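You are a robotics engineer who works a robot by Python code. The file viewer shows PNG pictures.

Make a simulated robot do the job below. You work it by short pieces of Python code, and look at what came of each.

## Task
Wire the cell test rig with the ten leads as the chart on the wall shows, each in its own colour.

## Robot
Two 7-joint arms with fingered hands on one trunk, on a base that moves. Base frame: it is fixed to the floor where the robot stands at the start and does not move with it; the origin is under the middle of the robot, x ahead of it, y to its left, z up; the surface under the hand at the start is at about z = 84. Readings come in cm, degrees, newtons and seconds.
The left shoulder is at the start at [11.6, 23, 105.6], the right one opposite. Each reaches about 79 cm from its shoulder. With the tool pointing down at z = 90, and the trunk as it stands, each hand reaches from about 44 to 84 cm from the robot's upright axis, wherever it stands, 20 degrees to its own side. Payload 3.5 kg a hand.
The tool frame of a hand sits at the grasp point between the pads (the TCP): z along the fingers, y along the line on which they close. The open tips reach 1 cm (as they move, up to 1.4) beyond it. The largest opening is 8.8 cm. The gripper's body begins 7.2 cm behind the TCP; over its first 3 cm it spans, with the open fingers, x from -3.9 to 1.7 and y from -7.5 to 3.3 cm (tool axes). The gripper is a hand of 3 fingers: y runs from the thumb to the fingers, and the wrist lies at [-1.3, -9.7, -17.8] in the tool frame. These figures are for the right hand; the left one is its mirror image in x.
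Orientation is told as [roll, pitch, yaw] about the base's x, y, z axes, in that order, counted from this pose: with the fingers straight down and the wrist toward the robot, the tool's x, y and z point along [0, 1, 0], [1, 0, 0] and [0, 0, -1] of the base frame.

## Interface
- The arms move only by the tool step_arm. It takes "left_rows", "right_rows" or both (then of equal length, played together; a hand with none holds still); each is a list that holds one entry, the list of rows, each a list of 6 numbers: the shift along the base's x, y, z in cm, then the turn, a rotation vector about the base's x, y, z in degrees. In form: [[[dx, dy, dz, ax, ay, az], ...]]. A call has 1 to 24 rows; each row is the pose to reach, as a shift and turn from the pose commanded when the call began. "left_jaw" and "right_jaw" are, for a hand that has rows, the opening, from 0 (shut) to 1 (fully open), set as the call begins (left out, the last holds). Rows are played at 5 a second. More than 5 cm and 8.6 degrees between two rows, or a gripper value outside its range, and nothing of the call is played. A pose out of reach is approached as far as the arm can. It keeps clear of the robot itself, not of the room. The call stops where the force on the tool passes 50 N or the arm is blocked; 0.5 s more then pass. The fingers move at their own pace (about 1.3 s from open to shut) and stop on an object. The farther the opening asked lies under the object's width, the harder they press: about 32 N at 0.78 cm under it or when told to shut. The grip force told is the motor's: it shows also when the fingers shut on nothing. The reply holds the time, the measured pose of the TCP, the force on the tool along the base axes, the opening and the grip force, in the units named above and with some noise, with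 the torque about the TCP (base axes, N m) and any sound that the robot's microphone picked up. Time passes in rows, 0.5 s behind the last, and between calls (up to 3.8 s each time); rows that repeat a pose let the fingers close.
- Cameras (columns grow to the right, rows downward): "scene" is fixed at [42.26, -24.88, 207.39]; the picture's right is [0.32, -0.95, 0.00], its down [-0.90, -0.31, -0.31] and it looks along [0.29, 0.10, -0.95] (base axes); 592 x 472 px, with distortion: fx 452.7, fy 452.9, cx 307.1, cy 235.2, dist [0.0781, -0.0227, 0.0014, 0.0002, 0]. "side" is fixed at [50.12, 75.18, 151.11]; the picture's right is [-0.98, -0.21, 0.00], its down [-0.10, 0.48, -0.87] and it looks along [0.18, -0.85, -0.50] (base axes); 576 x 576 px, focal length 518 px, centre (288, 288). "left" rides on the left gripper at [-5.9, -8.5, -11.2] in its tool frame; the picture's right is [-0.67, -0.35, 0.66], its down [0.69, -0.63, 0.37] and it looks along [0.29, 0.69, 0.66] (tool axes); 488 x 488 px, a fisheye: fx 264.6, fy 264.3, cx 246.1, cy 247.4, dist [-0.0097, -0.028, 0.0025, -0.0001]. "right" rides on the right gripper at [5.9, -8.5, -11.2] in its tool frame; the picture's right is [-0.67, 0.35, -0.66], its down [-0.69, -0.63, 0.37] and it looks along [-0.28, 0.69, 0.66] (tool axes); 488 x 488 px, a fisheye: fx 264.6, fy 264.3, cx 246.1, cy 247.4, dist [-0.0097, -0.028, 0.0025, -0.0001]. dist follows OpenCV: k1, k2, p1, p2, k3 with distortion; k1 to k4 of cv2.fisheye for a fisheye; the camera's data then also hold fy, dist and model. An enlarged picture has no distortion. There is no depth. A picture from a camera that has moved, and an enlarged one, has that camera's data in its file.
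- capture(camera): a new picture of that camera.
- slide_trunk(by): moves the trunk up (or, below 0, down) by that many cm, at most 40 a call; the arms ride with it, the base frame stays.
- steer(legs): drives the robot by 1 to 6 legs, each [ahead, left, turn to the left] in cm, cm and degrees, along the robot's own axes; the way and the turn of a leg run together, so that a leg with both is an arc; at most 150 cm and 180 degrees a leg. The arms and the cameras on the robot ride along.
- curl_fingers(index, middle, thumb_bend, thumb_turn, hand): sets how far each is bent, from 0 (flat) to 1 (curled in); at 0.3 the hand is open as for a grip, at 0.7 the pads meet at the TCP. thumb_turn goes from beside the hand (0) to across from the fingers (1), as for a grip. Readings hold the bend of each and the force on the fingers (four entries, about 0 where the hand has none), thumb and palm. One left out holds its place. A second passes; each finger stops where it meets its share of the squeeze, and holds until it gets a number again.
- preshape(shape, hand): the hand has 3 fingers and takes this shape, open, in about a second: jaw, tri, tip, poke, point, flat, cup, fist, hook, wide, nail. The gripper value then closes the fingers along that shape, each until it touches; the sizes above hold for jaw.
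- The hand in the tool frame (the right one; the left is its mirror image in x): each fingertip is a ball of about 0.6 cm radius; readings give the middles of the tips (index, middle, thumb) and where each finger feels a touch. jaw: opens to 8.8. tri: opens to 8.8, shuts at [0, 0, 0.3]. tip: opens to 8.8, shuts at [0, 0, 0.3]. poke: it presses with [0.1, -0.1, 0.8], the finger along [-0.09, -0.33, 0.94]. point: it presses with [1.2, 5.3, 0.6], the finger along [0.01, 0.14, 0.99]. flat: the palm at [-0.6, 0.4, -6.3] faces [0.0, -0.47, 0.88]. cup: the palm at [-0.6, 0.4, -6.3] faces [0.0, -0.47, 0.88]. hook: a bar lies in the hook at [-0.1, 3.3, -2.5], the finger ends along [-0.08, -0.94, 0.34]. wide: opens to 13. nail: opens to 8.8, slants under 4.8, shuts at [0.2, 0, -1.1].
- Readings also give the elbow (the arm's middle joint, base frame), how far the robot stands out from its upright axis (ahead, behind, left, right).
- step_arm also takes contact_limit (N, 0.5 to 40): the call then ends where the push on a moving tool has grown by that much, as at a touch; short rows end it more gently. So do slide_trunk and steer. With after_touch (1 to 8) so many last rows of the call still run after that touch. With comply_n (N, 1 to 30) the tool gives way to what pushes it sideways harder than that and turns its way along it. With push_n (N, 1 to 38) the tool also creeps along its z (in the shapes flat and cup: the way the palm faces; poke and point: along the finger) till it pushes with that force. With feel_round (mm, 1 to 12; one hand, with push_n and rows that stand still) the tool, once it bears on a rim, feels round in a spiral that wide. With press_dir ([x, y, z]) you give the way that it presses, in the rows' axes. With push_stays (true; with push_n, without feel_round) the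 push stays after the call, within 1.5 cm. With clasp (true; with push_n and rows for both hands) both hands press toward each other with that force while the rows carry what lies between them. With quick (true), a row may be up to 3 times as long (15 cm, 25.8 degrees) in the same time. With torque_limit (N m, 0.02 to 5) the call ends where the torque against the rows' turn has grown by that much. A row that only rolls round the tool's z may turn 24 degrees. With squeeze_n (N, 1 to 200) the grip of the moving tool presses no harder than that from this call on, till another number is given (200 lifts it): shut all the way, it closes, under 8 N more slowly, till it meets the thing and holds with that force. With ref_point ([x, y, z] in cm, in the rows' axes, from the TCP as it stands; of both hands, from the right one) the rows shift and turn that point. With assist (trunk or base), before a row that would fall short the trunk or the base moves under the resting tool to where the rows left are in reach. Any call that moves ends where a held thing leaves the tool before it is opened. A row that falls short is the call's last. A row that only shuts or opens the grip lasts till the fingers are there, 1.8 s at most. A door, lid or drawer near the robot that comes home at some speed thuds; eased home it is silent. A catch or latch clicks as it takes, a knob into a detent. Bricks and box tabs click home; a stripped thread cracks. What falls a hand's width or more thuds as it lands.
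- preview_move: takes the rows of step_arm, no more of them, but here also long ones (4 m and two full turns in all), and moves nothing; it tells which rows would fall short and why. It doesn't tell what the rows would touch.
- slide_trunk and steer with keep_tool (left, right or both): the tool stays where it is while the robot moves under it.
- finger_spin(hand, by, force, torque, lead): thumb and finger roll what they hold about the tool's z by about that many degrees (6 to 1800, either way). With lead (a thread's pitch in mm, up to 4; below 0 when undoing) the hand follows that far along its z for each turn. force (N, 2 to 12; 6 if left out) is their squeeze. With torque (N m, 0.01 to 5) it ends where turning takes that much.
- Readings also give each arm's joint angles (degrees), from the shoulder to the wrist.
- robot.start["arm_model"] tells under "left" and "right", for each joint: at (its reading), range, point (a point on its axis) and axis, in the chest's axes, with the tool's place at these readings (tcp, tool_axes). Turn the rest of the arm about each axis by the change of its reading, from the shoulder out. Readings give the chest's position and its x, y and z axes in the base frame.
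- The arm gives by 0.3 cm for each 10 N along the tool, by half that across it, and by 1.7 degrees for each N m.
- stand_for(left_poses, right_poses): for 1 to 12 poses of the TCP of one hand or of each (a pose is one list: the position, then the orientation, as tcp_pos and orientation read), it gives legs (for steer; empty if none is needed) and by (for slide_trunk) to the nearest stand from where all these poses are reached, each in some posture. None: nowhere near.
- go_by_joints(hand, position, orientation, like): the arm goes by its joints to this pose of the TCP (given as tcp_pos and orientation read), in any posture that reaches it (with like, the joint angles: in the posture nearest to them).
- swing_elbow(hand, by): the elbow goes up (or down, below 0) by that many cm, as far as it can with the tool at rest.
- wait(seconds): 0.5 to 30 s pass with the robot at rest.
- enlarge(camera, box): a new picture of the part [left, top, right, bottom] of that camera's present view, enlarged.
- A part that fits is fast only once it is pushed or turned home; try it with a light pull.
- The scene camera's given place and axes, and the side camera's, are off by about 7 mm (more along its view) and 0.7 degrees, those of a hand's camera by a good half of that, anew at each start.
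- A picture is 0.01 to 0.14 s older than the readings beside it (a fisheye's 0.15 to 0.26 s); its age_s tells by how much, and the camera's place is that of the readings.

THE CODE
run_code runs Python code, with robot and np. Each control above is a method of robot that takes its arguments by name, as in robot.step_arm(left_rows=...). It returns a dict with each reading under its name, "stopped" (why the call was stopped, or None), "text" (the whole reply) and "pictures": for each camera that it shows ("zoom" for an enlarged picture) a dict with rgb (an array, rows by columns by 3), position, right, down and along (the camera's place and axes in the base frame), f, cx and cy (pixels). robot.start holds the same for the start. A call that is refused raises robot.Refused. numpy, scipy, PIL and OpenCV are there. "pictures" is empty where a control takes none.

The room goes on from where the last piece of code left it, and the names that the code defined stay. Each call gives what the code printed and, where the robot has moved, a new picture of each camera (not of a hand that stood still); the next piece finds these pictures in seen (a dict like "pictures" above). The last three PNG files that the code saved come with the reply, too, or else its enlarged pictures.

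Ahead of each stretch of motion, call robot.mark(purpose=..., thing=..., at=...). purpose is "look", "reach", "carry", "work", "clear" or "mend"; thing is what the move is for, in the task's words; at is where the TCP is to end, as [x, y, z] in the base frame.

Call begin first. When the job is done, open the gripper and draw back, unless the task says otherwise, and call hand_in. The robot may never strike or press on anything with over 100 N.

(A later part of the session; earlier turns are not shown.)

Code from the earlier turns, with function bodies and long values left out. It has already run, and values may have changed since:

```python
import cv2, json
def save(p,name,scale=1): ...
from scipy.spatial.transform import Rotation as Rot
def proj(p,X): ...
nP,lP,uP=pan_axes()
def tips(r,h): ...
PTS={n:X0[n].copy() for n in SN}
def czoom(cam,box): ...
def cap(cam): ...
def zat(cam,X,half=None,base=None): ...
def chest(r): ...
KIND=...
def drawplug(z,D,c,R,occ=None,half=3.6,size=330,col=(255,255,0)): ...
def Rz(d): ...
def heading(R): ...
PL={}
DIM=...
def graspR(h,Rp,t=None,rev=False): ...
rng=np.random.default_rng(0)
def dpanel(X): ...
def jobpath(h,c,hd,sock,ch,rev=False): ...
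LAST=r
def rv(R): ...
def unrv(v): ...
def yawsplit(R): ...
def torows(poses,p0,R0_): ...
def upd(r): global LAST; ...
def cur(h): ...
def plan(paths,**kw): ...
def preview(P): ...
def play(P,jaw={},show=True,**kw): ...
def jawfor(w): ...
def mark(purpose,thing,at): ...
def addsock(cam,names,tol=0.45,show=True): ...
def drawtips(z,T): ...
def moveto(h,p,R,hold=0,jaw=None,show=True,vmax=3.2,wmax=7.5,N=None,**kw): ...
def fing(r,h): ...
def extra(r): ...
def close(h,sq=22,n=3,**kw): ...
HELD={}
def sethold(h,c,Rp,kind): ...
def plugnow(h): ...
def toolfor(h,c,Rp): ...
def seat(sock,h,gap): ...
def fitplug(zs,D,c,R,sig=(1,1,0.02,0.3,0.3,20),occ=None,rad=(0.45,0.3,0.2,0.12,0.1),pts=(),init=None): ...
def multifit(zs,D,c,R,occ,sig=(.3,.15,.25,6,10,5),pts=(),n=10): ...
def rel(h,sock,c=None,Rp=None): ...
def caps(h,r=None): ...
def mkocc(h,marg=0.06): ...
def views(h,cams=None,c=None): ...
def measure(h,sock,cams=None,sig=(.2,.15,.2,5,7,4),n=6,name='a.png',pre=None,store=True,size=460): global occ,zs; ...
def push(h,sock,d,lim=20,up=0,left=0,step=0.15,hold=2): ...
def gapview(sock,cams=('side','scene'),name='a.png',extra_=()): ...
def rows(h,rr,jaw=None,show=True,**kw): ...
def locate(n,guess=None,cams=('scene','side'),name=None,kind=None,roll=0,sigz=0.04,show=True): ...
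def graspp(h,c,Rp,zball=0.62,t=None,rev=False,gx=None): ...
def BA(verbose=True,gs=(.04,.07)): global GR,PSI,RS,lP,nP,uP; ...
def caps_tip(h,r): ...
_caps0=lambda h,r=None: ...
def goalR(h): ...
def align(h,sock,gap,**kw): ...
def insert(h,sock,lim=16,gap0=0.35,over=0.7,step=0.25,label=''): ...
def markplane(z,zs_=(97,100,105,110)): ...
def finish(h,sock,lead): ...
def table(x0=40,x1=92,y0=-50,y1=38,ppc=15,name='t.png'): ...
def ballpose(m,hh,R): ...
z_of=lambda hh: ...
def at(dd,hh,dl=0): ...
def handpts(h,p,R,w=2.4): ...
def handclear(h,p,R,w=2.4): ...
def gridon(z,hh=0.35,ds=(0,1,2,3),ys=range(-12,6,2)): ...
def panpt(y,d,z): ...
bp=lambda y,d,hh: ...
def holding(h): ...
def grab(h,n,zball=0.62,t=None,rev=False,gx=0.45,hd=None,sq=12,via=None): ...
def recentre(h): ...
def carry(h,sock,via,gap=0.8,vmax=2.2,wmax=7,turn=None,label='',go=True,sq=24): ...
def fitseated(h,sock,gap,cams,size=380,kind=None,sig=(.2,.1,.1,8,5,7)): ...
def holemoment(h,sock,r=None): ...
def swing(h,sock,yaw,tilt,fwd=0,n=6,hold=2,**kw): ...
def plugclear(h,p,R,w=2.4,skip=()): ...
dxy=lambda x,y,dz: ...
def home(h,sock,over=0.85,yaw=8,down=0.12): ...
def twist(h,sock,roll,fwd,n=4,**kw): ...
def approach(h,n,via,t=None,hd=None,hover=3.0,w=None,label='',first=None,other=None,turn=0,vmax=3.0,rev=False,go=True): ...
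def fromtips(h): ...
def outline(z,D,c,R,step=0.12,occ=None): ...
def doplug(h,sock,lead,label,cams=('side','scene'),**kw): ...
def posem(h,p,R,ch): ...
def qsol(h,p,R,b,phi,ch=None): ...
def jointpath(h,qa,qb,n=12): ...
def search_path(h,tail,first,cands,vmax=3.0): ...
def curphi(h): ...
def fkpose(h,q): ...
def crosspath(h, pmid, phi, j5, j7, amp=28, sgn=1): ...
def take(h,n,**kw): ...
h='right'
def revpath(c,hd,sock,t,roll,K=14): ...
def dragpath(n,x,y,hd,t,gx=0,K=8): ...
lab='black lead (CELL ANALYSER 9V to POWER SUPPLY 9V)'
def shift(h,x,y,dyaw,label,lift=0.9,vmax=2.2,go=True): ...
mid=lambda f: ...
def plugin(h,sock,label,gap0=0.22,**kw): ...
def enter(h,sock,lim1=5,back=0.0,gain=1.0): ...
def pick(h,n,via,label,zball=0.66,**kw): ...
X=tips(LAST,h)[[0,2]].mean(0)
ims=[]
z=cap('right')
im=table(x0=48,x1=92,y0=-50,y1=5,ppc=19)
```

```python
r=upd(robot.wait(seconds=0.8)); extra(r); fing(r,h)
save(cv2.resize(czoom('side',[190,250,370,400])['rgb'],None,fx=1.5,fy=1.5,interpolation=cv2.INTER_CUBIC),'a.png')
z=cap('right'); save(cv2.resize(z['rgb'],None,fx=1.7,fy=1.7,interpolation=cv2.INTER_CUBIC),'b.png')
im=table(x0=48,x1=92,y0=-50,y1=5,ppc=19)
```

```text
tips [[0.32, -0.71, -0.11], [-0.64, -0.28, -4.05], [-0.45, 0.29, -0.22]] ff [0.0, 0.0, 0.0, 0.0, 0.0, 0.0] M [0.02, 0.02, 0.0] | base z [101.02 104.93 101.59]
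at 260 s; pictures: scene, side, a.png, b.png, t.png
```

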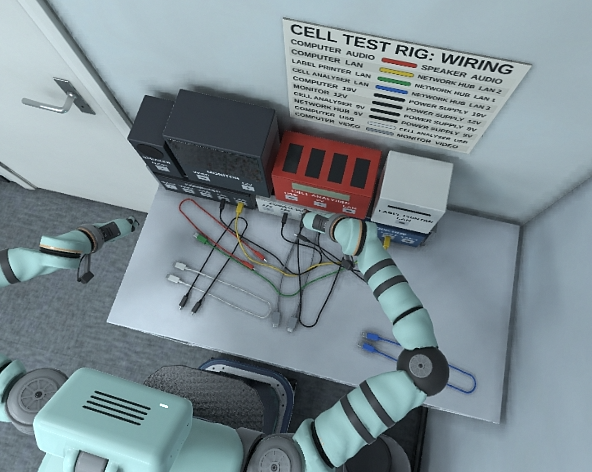

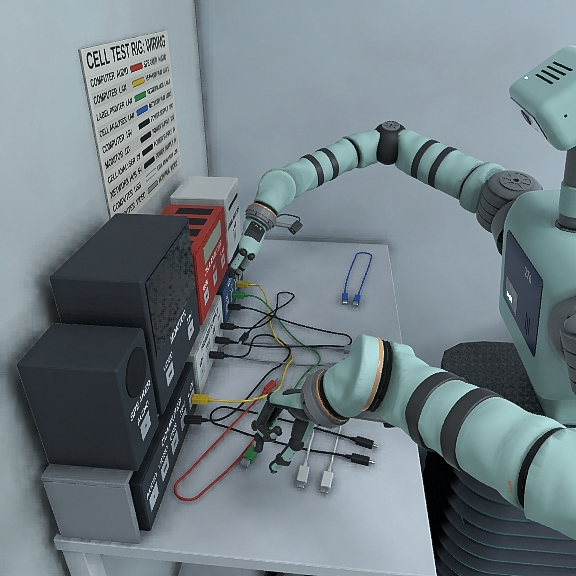

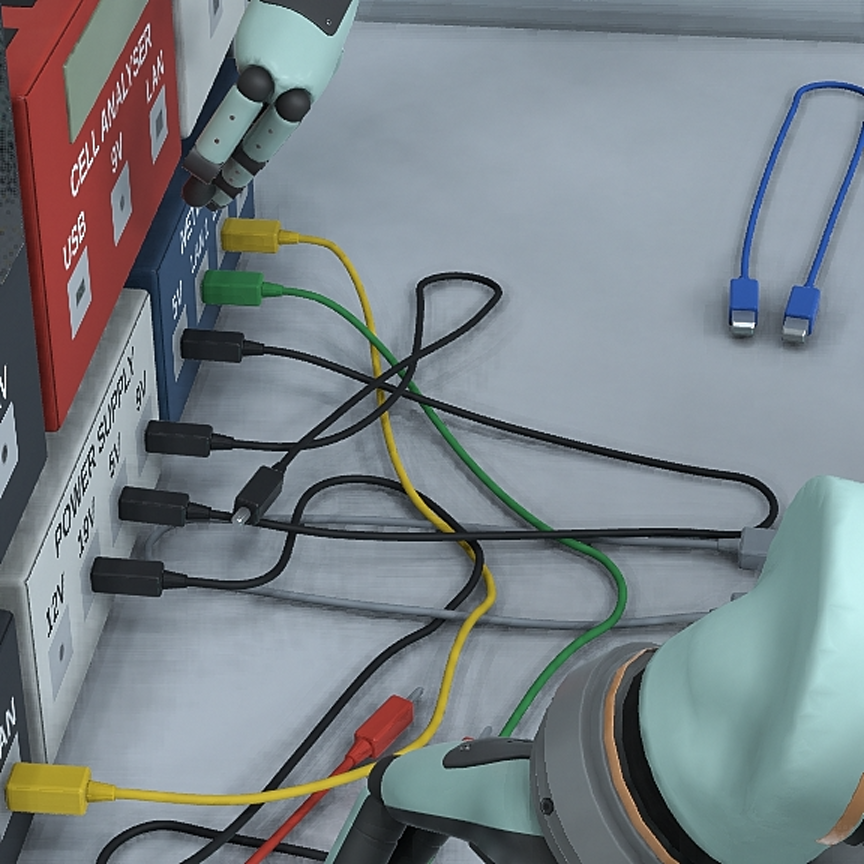

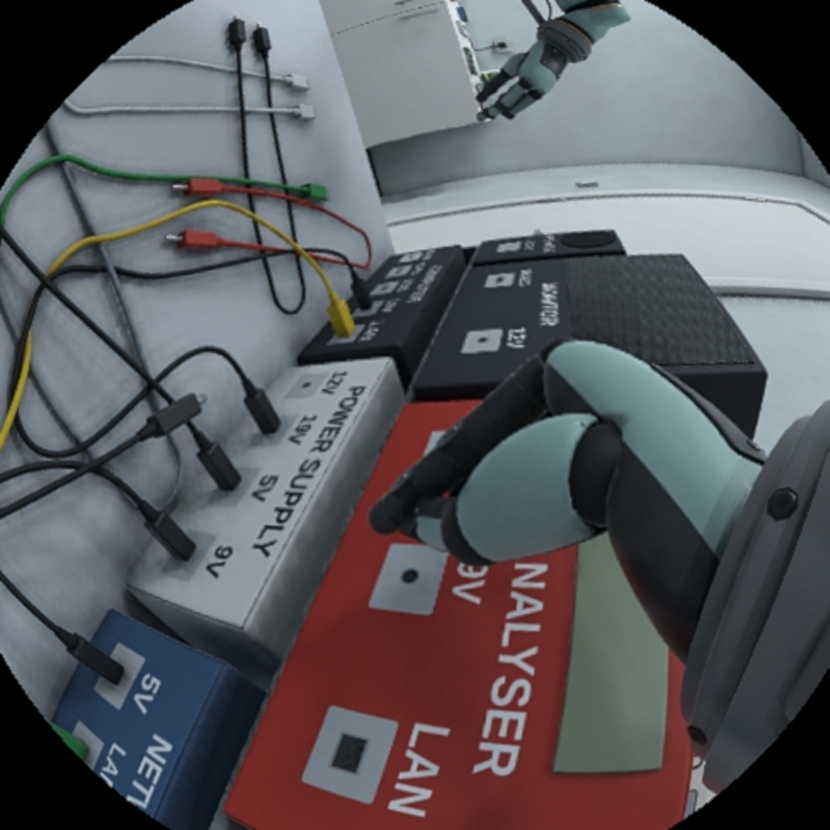

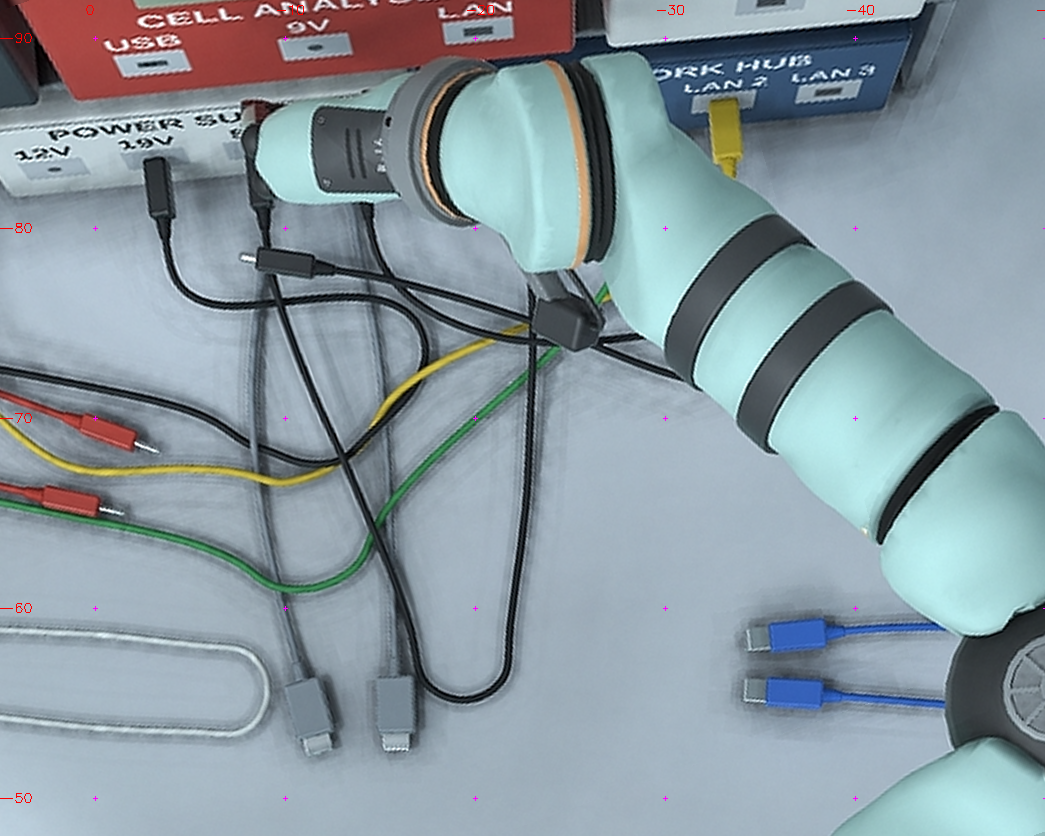

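```python
def locate3(n,c,hd,pitch=0,cams=('scene','side','right'),tries=8,sig=(.5,.5,.5,15,10,8)):
    D=DIM[KIND[n[:-1]]]; c=np.array(c,float); zs=[zat(k,c,half=None if k in('scene','side') else 45) for k in cams]; best=None; sig=np.array(sig,float)
    for k in range(tries):
        o=fitplug(zs,D,c,Rz(hd)@unrv(np.array([0,pitch,0.])),sig=sig,init=None if k==0 else rng.normal(size=6)*sig*0.6,rad=(0.5,0.3,0.2,0.12,0.08))
        print('  ',o[0],Rot.from_matrix(o[1]).as_euler('xyz',degrees=True),round(o[3],2))
        if best is None or o[3]>best[3]: best=o
    c,Rp,x,q=best; PL[n]=(c,Rp); print(n,c,Rot.from_matrix(Rp).as_euler('xyz',degrees=True),round(q,2),'d panel',dpanel(c))
    return np.hstack([drawplug(z,D,c,Rp,size=440,half=4.0) for z in zs])
save(locate3('kD2',(77.1,-10.5,88.6),82,-5),'b.png')
```

```text
[ 77.08 -10.61  88.24] [-13.63  -1.89  81.7 ] 0.76
   [ 77.08 -10.61  88.24] [-13.86  -1.83  81.67] 0.77
   [ 77.08 -10.61  88.24] [-13.64  -1.78  81.66] 0.77
   [ 77.08 -10.61  88.24] [-13.61  -1.8   81.68] 0.76
   [ 77.08 -10.6   88.24] [-13.56  -1.63  81.61] 0.77
   [ 77.08 -10.61  88.24] [-13.78  -1.97  81.73] 0.76
   [ 77.08 -10.59  88.25] [-13.43  -0.69  81.38] 0.78
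   [ 77.08 -10.61  88.24] [-13.6   -1.87  81.69] 0.76
kD2 [ 77.08 -10.59  88.25] [-13.43  -0.69  81.38] 0.78 d panel [5.95]
at 260 s; pictures: b.png
```

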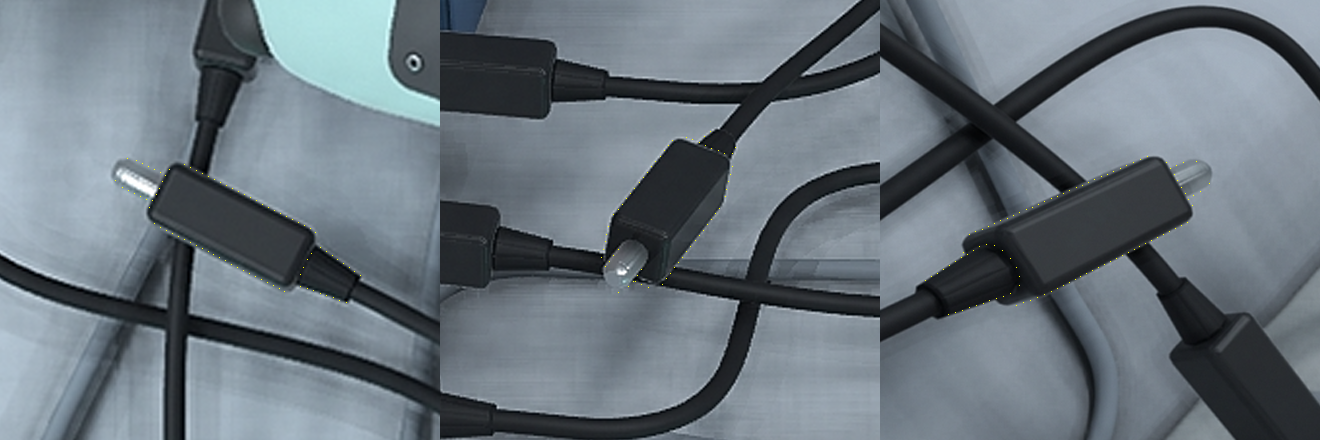

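```python
c,Rp=PL['kD2']; Rp=Rz(81.6)@unrv(np.array([-13.6,0,0.])); c=np.array([77.08,-10.6,88.24]); PL['kD2']=(c,Rp); ch=chest(LAST)
for roll in (-14,-20,-25,-30):
    for hd in (81.6,76):
        for t in (30,36):
            Rq=Rz(hd)@unrv(np.array([roll,0,0.])); Rg=graspR(h,Rq,t); pg=c-Rp[:,0]*0.5-Rg[:,2]*0.28
            print(roll,hd,t,posem(h,pg,Rg,ch).get('B'),handclear(h,pg,Rg)[[6,7,8,9,10,11,12]],plugclear(h,pg,Rg).min())
```

```text
-14 81.6 30 (49, 72) [ 3.6  3.3  3.2  7.9  1.6 -2.8  0.5] 0.8
-14 81.6 36 (49, 68) [ 3.6  3.3  3.2  7.9  1.8 -2.6  0.4] 0.8
-14 76 30 (54, 76) [ 3.6  3.4  3.4  8.1  2.1 -1.9  1.8] 1.0
-14 76 36 (55, 72) [ 3.6  3.4  3.5  8.3  2.4 -1.5  1.7] 1.0
-20 81.6 30 (59, 80) [ 3.6  3.5  3.6  8.5  2.8 -0.9  1.5] 0.9
-20 81.6 36 (59, 76) [ 3.6  3.5  3.6  8.6  2.9 -0.8  1.3] 0.9
-20 76 30 (63, 84) [ 3.7  3.6  3.9  8.8  3.3 -0.1  2.8] 1.0
-20 76 36 (63, 80) [3.7 3.7 3.9 8.9 3.5 0.2 2.6] 1.0
-25 81.6 30 (66, 88) [3.7 3.7 4.  9.1 3.8 0.7 2.4] 0.9
-25 81.6 36 (65, 84) [3.7 3.7 4.  9.1 3.9 0.7 2. ] 0.9
-25 76 30 (69, 92) [3.7 3.8 4.3 9.3 4.3 1.5 3.6] 1.1
-25 76 36 (69, 88) [3.7 3.8 4.3 9.4 4.4 1.7 3.4] 1.1
-30 81.6 30 (69, 96) [3.8 3.9 4.4 9.6 4.8 2.3 3.3] 1.0
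-30 81.6 36 (70, 88) [3.8 3.9 4.4 9.5 4.8 2.2 2.9] 1.0
-30 76 30 (66, 92) [3.8 4.  4.7 9.8 5.2 3.  4.5] 1.1
-30 76 36 (66, 88) [3.8 4.  4.7 9.8 5.4 3.1 4.2] 1.1
at 260 s; pictures: none, as the robot has not moved
```

```python
Rq=Rz(78)@unrv(np.array([-27,0,0.])); Rg=graspR(h,Rq,30); pg=c-Rp[:,0]*0.45-Rg[:,2]*0.28
p0,R0_=cur(h); w_=rv(Rg@R0_.T)
P=plan({h:[(np.array([74.5,-14,98.]),unrv(w_*0.4)@R0_),(pg-Rg[:,2]*3.2,Rg)]},vmax=2.4); P[h]+=[P[h][-1]]
print([handclear(h,p,R).min() for p,R in P[h]],handclear(h,pg,Rg).min()); txt=preview({h:P[h]+[(pg,Rg)]}); print(txt)
if txt.startswith('every row') and min(handclear(h,p,R).min() for p,R in P[h])>1.5:
    mark('mend','dropped plug of the black 9V lead',pg); r=play(P,jaw={h:jawfor(2.5)},squeeze_n=12); fing(r,h); extra(r)
    save(locate3('kD2',c,81.6,0,tries=3,sig=(.3,.3,.3,15,6,5)),'b.png')
```

```text
[np.float64(3.4), np.float64(4.4), np.float64(5.6), np.float64(6.5), np.float64(7.0), np.float64(7.0), np.float64(6.9), np.float64(6.2), np.float64(5.6), np.float64(5.0), np.float64(4.5), np.float64(4.0), np.float64(3.6), np.float64(3.5), np.float64(3.5)] 1.8
every row is in reach
right fingertips at the last pose, as now bent (base frame): [[77.5, -11.5, 88.6], [75.1, -12.1, 91.9], [76.8, -10.6, 88.6]]
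t 263.2 stopped: None
  right [ 75.31 -12.39  90.93] [-29.8  27.1 167.9] F [-0.1  0.4  0.5] w 2.28 g 0.0 q [ 93.  56. -93.  82. -73.  70.  14.]
  tips [[-0.01, 1.86, 0.42], [-0.64, -0.28, -4.05], [0.0, -1.96, 0.26]] ff [0.0, 0.0, 0.0, 0.0, 0.0, 0.1] M [0.01, 0.0, 0.0] | base z [89.76 94.47 91.62]
   [ 77.02 -10.54  88.36] [-12.7   -3.16  82.35] 0.52
   [ 77.03 -10.55  88.36] [-13.27  -2.82  82.2 ] 0.53
   [ 77.03 -10.54  88.36] [-12.89  -3.16  82.37] 0.53
kD2 [ 77.03 -10.55  88.36] [-13.27  -2.82  82.2 ] 0.53 d panel [6.01]
at 263 s; pictures: scene, right, side, b.png
```

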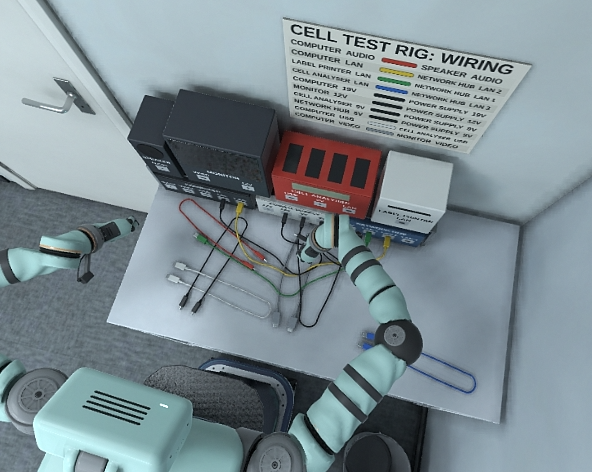

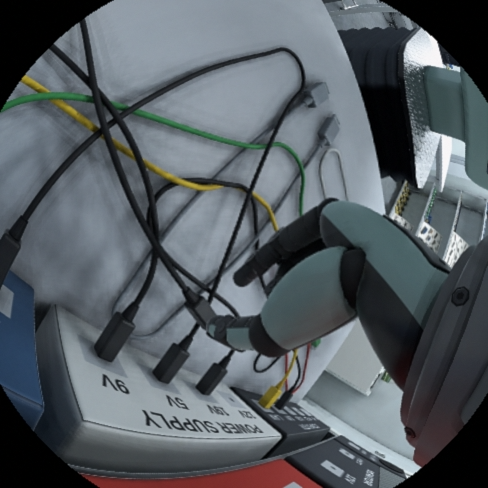

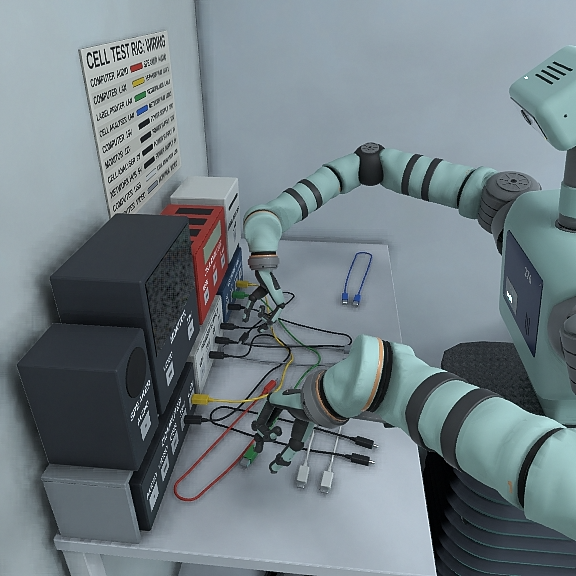

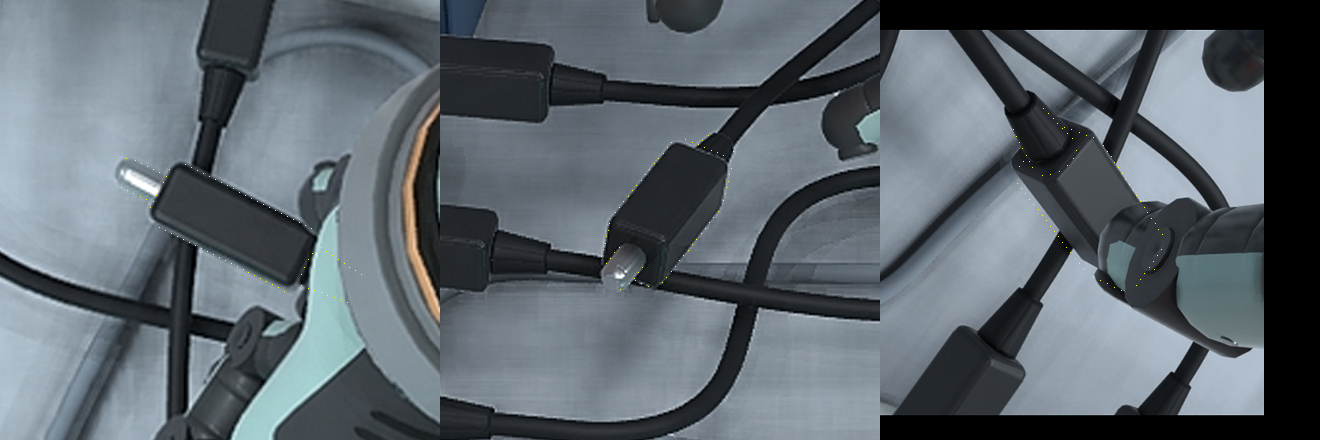

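```python
PL['kD2']=(c,Rp)
P=plan({h:[(pg,Rg)]},vmax=0.9); P[h]+=[P[h][-1]]
r=play(P,contact_limit=4); e=pg-cur(h)[0]; print('off',e)
if not r['stopped'] and np.linalg.norm(e)<0.25:
    r=close(h,12,n=2); sethold(h,c,Rq,'dc'); holding(h)
    measure(h,'A_9',cams=[h,'side','scene'],size=420,sig=(.3,.2,.2,10,8,6),n=8,store=False)
```

```text
t 265.1 stopped: None
  right [ 76.78 -11.15  88.51] [-29.8  27.  168. ] F [-0.8 -0.6 -0.4] w 2.28 g 0.0 q [ 91.  51. -93.  75. -73.  70.  11.]
off [ 0.1  -0.01 -0.05]
t 266.6 stopped: None
  right [ 76.78 -11.16  88.52] [-30.   27.1 167.9] F [-0.4 -0.2  0.6] w 0.85 g 12.0 q [ 91.  51. -93.  75. -73.  70.  11.]
  tips [[0.04, 0.79, 0.31], [-0.68, -0.2, -4.54], [0.03, -1.11, 0.29]] ff [10.9, 0.1, 0.1, 0.0, 10.8, 0.0] M [-0.02, -0.01, -0.02] | base z [87.9  92.41 88.79]
  holding: True span 1.9 skew x,z [0.01 0.02]
   fits [(np.float64(0.69), [-0.03, -0.19, 0.02, 3.26, -4.13, 2.82]), (np.float64(0.69), [-0.04, -0.19, 0.06, 3.66, -5.41, 2.75]), (np.float64(0.68), [-0.04, -0.19, 0.05, 3.69, -5.06, 2.84])]
  tip to A_9 (in,left,up) [ -5.21   5.73 -12.2 ] plug roll/pitch(down+)/yaw [-23.83  -2.52  76.59]
at 267 s; pictures: scene, right, side, a.png
```

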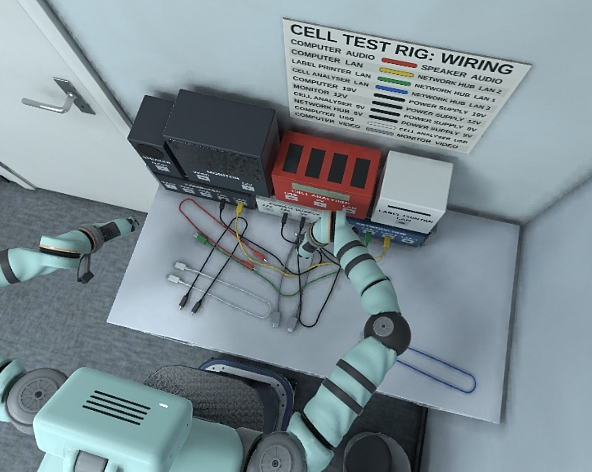

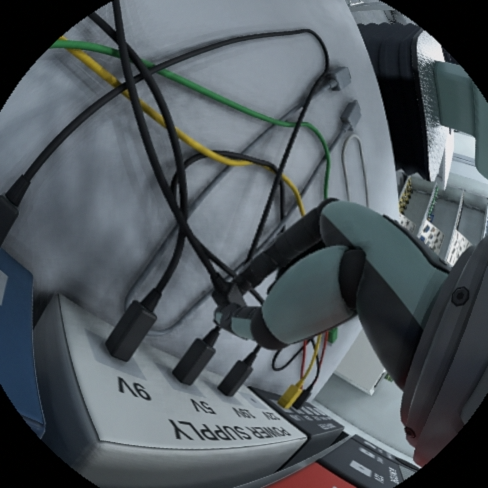

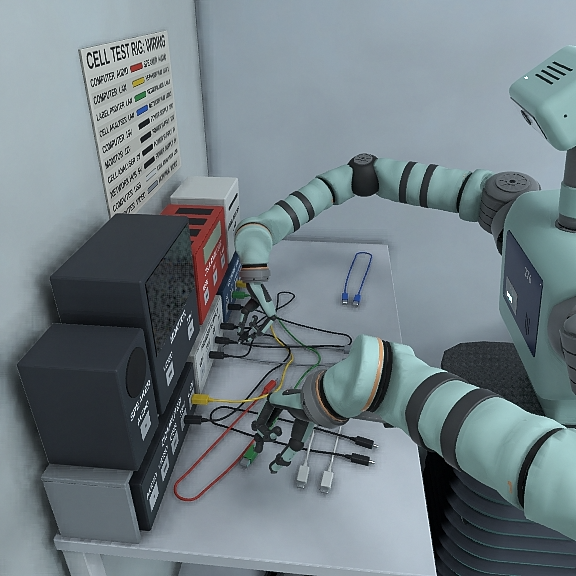

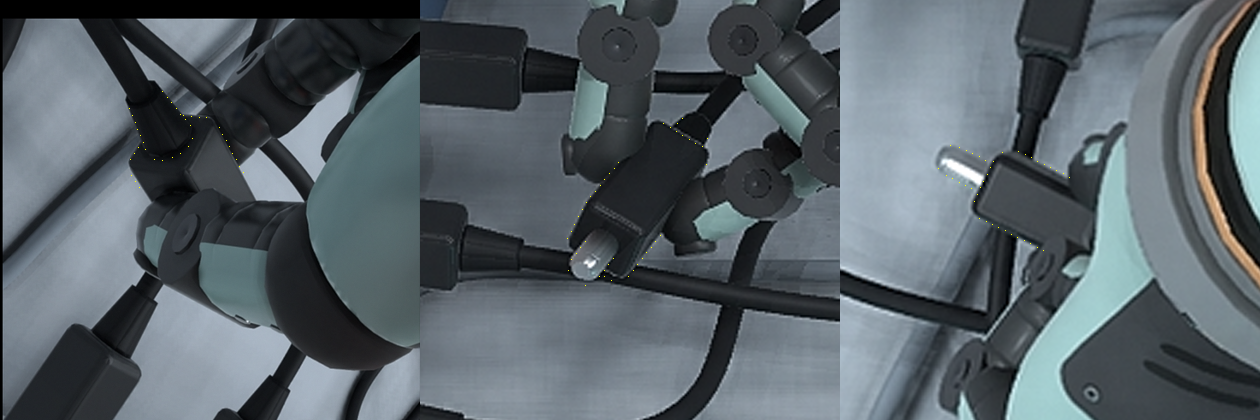

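```python
c1,R1=measure(h,'A_9',cams=[h,'side','scene'],size=420,sig=(.3,.2,.2,10,8,6),n=4,store=True,name='b.png'); fromtips(h)
if carry(h,'A_9',via=[((75.3,-12,92.5),0.25),((75,-14,99.8),0.85)],label=lab,sq=16,vmax=1.8):
    fromtips(h); measure(h,'A_9',cams=[h,'side','scene'],size=420,sig=(.3,.15,.2,4,8,5),n=8)
```

```text
fits [(np.float64(0.68), [-0.04, -0.19, 0.05, 3.47, -5.2, 2.72]), (np.float64(0.68), [-0.03, -0.19, 0.04, 3.51, -4.89, 2.78]), (np.float64(0.68), [-0.03, -0.19, 0.02, 2.45, -4.01, 2.74])]
  tip to A_9 (in,left,up) [ -5.25   5.72 -12.12] plug roll/pitch(down+)/yaw [-23.67  -3.53  76.96]
18 every row is in reach hand clear 2.2
t 270.3 stopped: None
  right [ 79.55 -13.55 100.89] [-25.2   0.4  95.1] F [-0.4 -0.5  0. ] w 0.74 g 15.7 q [100.  65. -92.  87. -65.  45.  98.]
  tips [[0.04, 0.79, 0.31], [-0.65, -0.1, -4.91], [0.15, -1.04, 0.17]] ff [14.1, 0.0, 0.0, 0.0, 14.0, 0.1] M [0.01, 0.01, -0.01] | base z [100.59 105.61 100.68]
  holding: True span 1.83 skew x,z [-0.11  0.14]
   fits [(np.float64(0.74), [-0.18, 0.03, 0.08, 2.55, -1.72, 1.01]), (np.float64(0.74), [-0.18, 0.02, 0.08, 2.41, -1.55, 0.83]), (np.float64(0.74), [-0.18, 0.02, 0.08, 2.38, -1.52, 0.82])]
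  tip to A_9 (in,left,up) [-0.97 -0.01  0.1 ] plug roll/pitch(down+)/yaw [ 0.57 -2.22 -2.81]
at 270 s; pictures: scene, right, side, b.png, a.png
```

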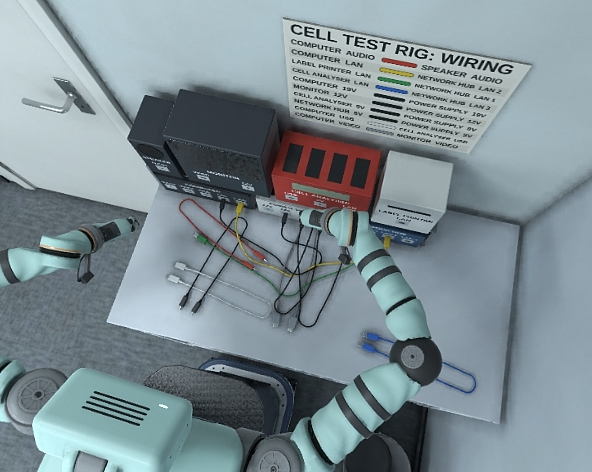

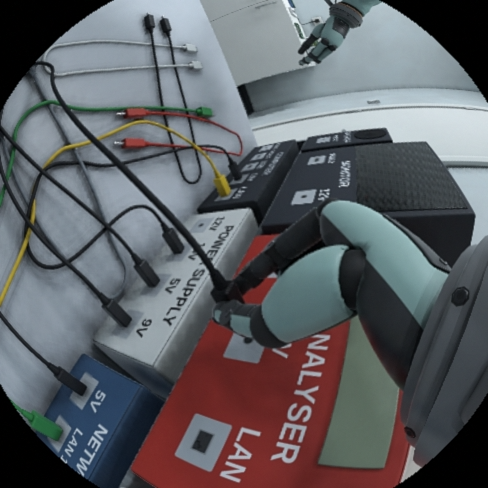

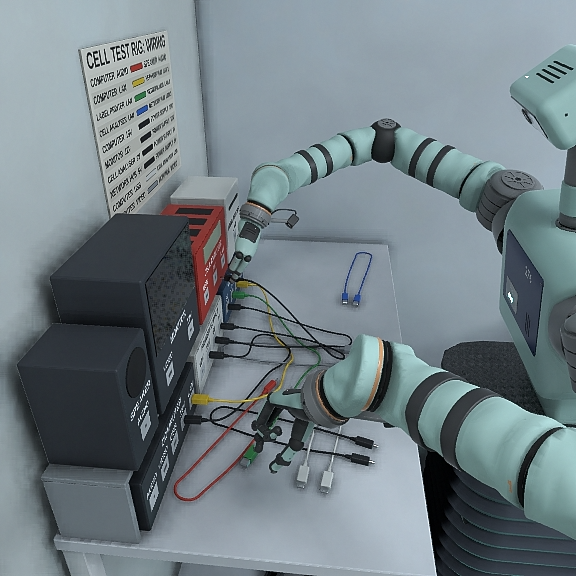

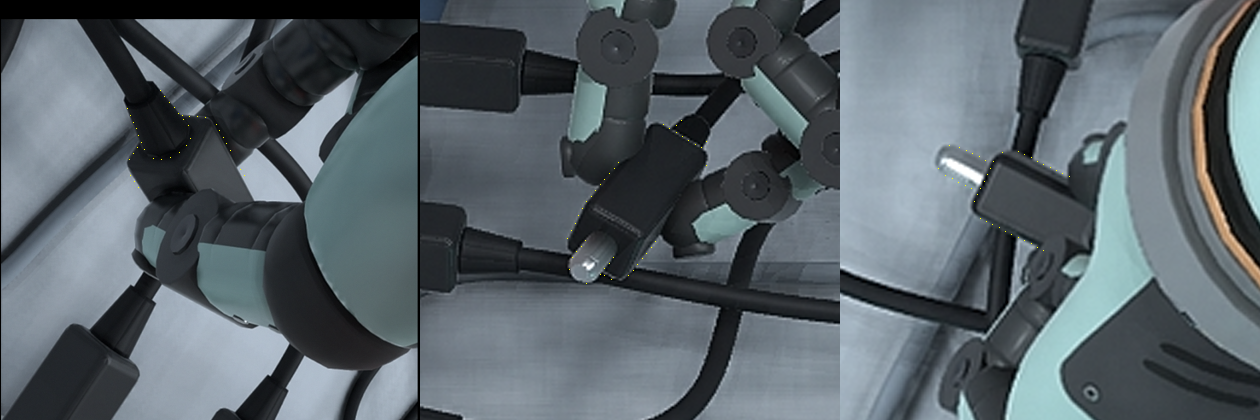

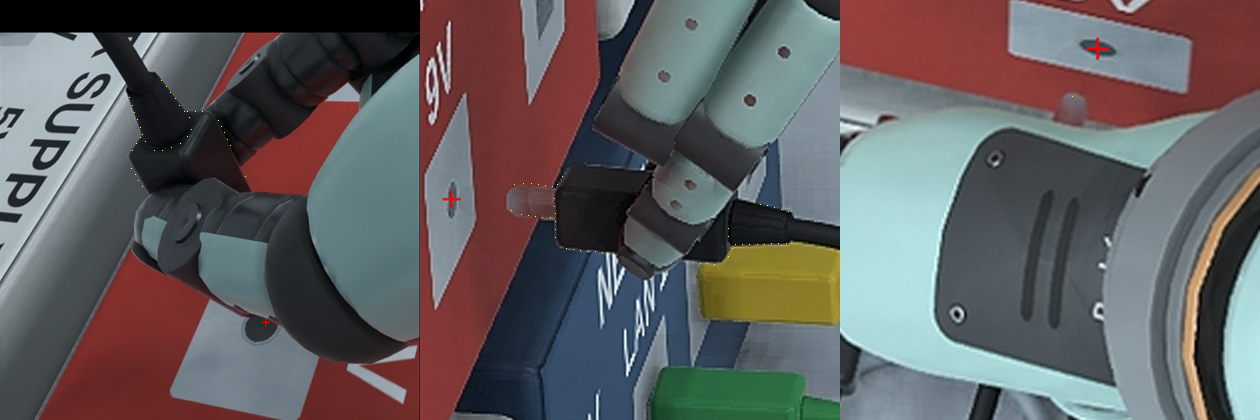

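```python
def seatclear(h,sock,yaw=8,over=0.45):
    L=DIM[HELD[h]['kind']]['L']; p,R=toolfor(h,seat(sock,h,-L-over),goalR(h)); sg=1 if (R[:,1]@lP)>0 else -1; S=PTS[sock]; W=unrv(uP*yaw*sg)
    return handclear(h,S+W@(p-S),W@R,0.8)[9:]
print(seatclear(h,'A_9'),seatclear(h,'A_9',4),seatclear(h,'A_9',0))
p,R=cur(h); X,r_=handpts(h,p,R); print(X[10:],dpanel(X[10:]))
z=zat('side',X[10]); u,v=proj(z,X[10])[0]; 
z=czoom('side',[190,140,320,290]); im=z['rgb'].copy()
for x,rr in zip(X[9:],r_[9:]):
    u,v=proj(z,x)[0]; cv2.circle(im,(int(u),int(v)),int(rr*z['f']/np.linalg.norm(x-z['position'])),(255,255,0),1)
save(im,'a.png')
```

```text
[2.4 0.3 2.1 8.3] [2.3 0.6 2.6 9. ] [2.2 1.  3.2 9.7]
[[ 76.32 -18.68 111.79]
 [ 74.02 -23.66 117.62]
 [ 69.43 -23.23 109.4 ]] [ 7.53 10.3  14.83]
at 270 s; pictures: a.png
```

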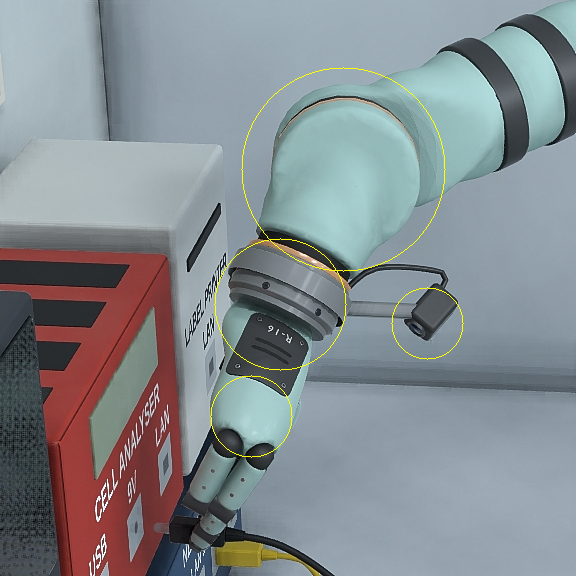

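```python
def home(h,sock,over=0.85,yaw=8,down=0.12,sq=24):
    L=DIM[HELD[h]['kind']]['L']; e=rel(h,sock)
    d2=L+over-e[0]; n=int(np.ceil(d2/0.2)); p0=cur(h)[0]; S=PTS[sock]; sg=1 if (cur(h)[1][:,1]@lP)>0 else -1; rr=[]
    if LAST[h+'_gripper_force']<sq-3: rr=[np.zeros(6)]*2
    for i in range(n):
        f=(i+1)/n; w=uP*yaw*sg*f; rr.append(np.r_[S+unrv(w)@(p0+nP*d2*f*0.35-S)-p0+nP*d2*f*0.65-uP*down*f,w])
    r=rows(h,rr+[rr[-1]]*2,jaw=0.0,squeeze_n=sq,contact_limit=26); fing(r,h); rel(h,sock); print('  moment at hole',holemoment(h,sock))
    return 'snap' in r['text']
def unpitch(h,deg):
    c,Rp=plugnow(h); D=DIM[HELD[h]['kind']]; tip=c+Rp[:,0]*(1.5+D['L']); R2=Rp@unrv(np.array([0,deg,0.])); sethold(h,tip-R2[:,0]*(1.5+D['L']),R2,HELD[h]['kind'])
unpitch(h,2.2); print(seatclear(h,'A_9',7))
ok=doplug(h,'A_9','black','black lead into CELL ANALYSER 9V',gap0=0.35,yaw=7)
if ok: im=table(x0=45,x1=92,y0=-68,y1=5,ppc=15)
else: measure(h,'A_9',cams=[h,'side','scene'],size=420,sig=(.2,.15,.2,4,5,4),n=8,store=False,name='b.png')
```

```text
[2.6 0.8 2.5 8.8]
  tip to A_9 (in,left,up) [-0.38 -0.13 -0.06] plug roll/pitch(down+)/yaw [ 0.17 -0.04  0.01]
  tip to A_9 (in,left,up) [0.37 0.02 0.12] plug roll/pitch(down+)/yaw [ 0.17 -0.04  0.11]
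  entry F [-4.36  0.64 -0.2 ] None
  tip to A_9 (in,left,up) [0.37 0.02 0.12] plug roll/pitch(down+)/yaw [ 0.17 -0.04  0.11]
t 275.8 stopped: None
  right [ 81.95 -13.58 100.86] [-24.7   0.5 105.2] F [-16.6  -2.1   2.7] w 0.63 g 23.7 q [ 96.  58. -87.  71. -60.  60.  73.]
  > heard: snap
  F in panel axes [-16.73  -0.43   2.7 ]
  tips [[0.04, 0.79, 0.31], [-0.65, -0.1, -4.91], [0.42, -0.85, 0.07]] ff [23.5, 0.1, 0.0, 0.1, 24.7, 0.1] M [-0.07, 0.07, 0.02] | base z [100.55 105.59 100.63]
  tip to A_9 (in,left,up) [1.42 0.22 0.05] plug roll/pitch(down+)/yaw [0.45 0.47 7.31]
  moment at hole [-6.26  7.81  2.07]
SNAP
  pull [2.48 0.66 1.7 ] moved [-0.31 -0.12 -0.01]
t 278.3 stopped: None
  right [ 81.5  -13.73 100.75] [-25.    0.7 105. ] F [-0.7  0.1  0.6] w 2.48 g 0.1 q [ 96.  60. -87.  74. -60.  58.  75.]
at 278 s; pictures: scene, right, side, a.png, t.png
```

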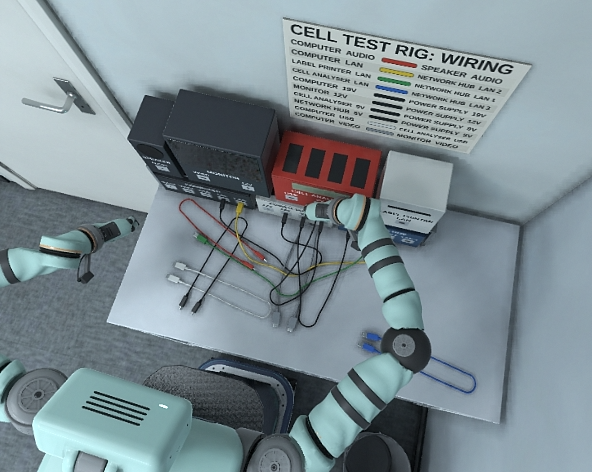

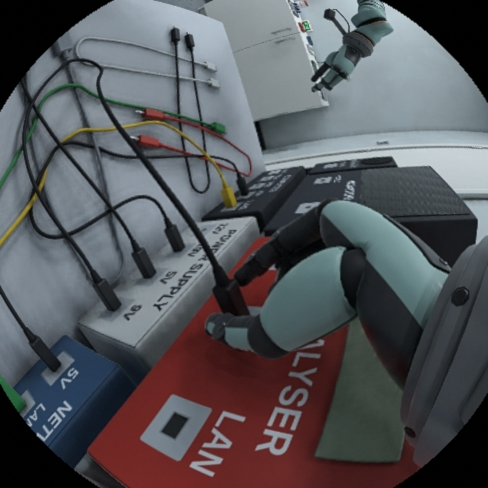

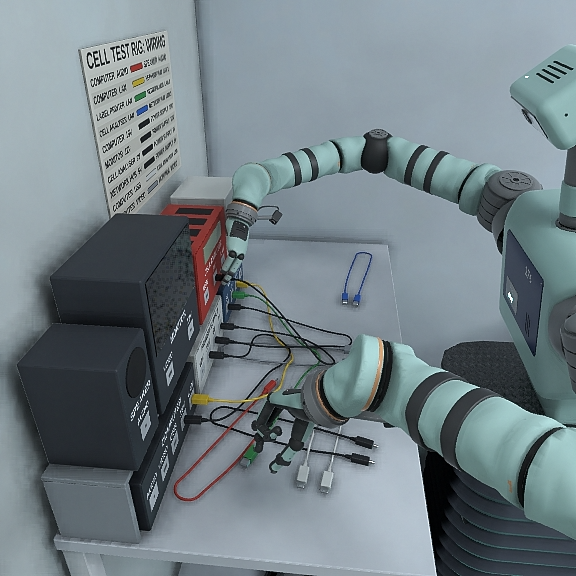

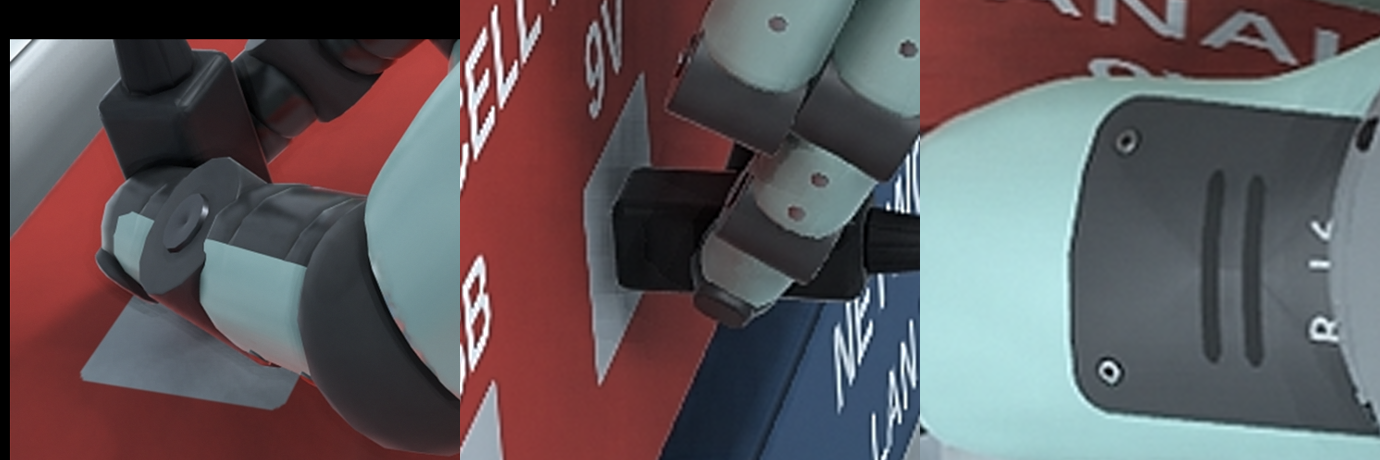

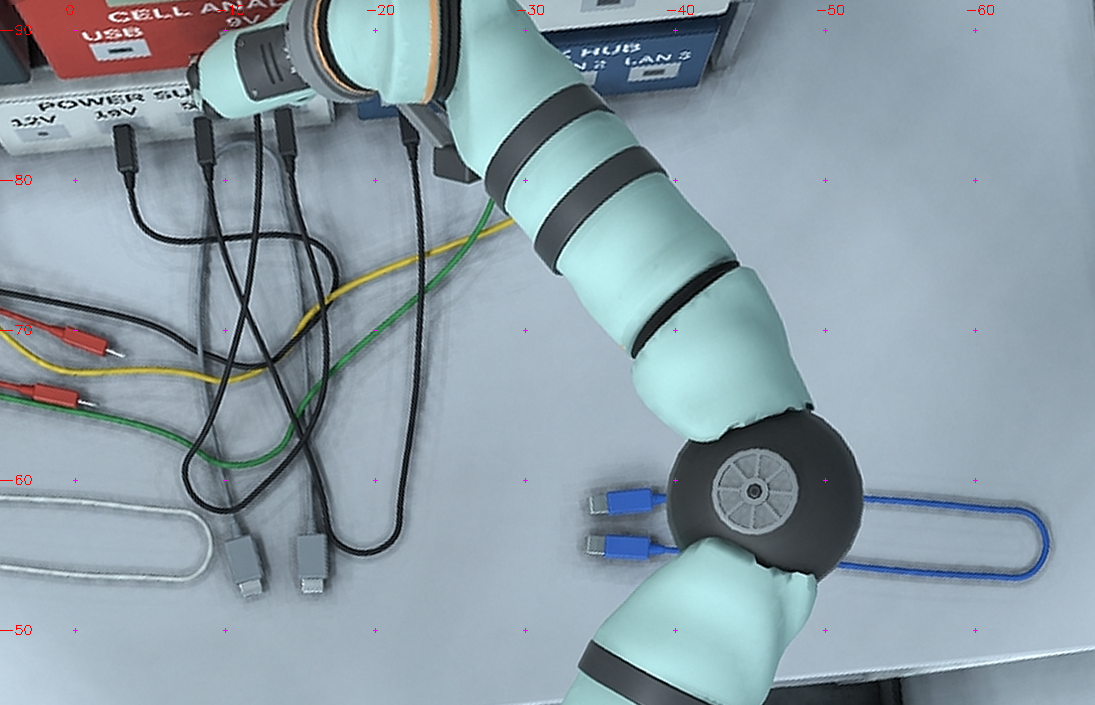

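```python
def take(h,n,firm=17,**kw):
    if not grab(h,n,**kw):
        ff=LAST[h+'_finger forces']
        if not(ff[0]>1.2 and ff[4]>1.2) or LAST['stopped']: return False
    r=rows(h,[[0,0,0.25],[0,0,0.9]],jaw=0.0,squeeze_n=firm,show=False); extra(r); fromtips(h); return holding(h) and not r['stopped']
lab='blue lead (CELL ANALYSER LAN to NETWORK HUB LAN 3)'
save(np.hstack([locate('blue1',sigz=0.02),locate('blue2',sigz=0.02)]),'b.png')
ch=chest(LAST)
print(jobpath(h,PL['blue1'][0],heading(PL['blue1'][1]),'H_3',ch)); print(jobpath(h,PL['blue2'][0],heading(PL['blue2'][1]),'A_LAN',ch))
approach(h,'blue1',via=[((70,-24,100),0.45)],label=lab,go=False)
```

```text
blue1 [ 58.96 -37.03  84.8 ] [ 0.07  0.13 74.25] 0.25 d panel [26.63]
blue2 [ 55.47 -36.78  84.8 ] [-2.71 -0.09 86.22] 0.74 d panel [30.08]
{'rA-': (3, 80, 44, array([  21.,   68.,  -19.,   84.,  159., -131., -111.]), array([ 49.,  48.,  -5.,  45., 116., -96., -89.])), 'rB-': (43, 112, 48, array([ 49.,  84., -67.,  84., -79., 103., -23.]), array([  50.,   50.,   -9.,   45., -117.,   94.,   34.]))}
{'rA-': (0, 84, 68, array([  19.,   71.,  -21.,   91.,  160., -135., -115.]), array([ 61.,  59., -34.,  81., 118., -76., -55.])), 'rB-': (44, 108, 112, array([ 40.,  84., -57.,  91., -91., 111., -29.]), array([ 99.,  71., -97.,  81., -50.,  45.,  74.]))}
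17 every row is in reach | clear 5.0 6.5 at grasp 15.3 9.0
every row is in reach
right fingertips at the last pose, as now bent (base frame): [[57.0, -36.8, 84.6], [58.7, -39.0, 88.9], [60.6, -38.0, 84.7]]
at 278 s; pictures: scene, side, b.png
```

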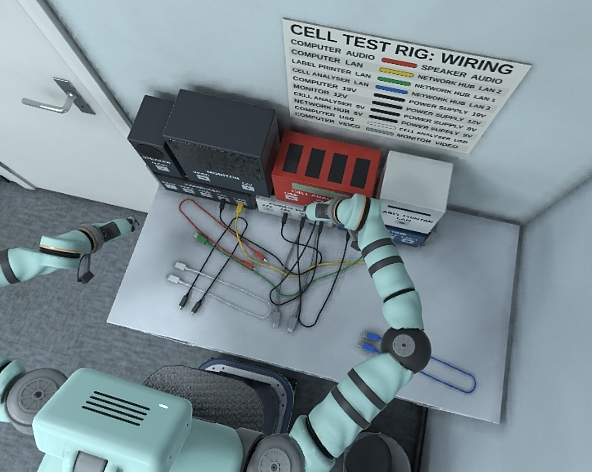

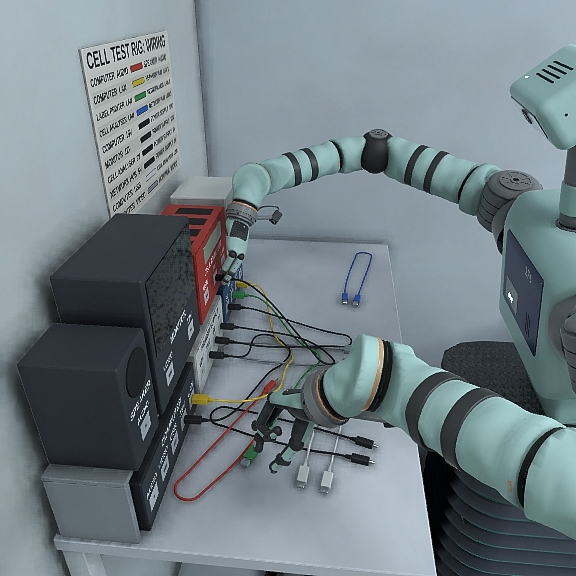

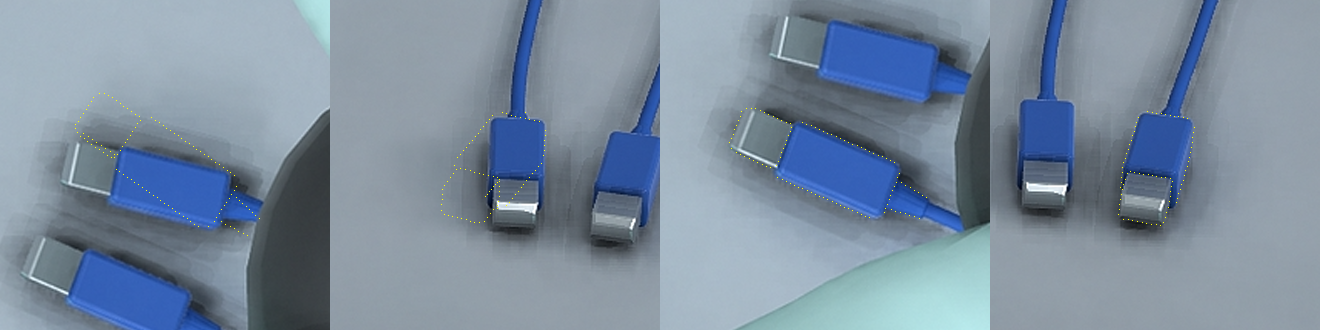

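```python
save(locate('blue1',guess=(58.55,-36.9,96),sigz=0.02),'b.png')
```

```text
blue1 [ 58.51 -36.97  84.79] [-1.41  0.04 95.32] 0.68 d panel [27.07]
at 278 s; pictures: b.png
```

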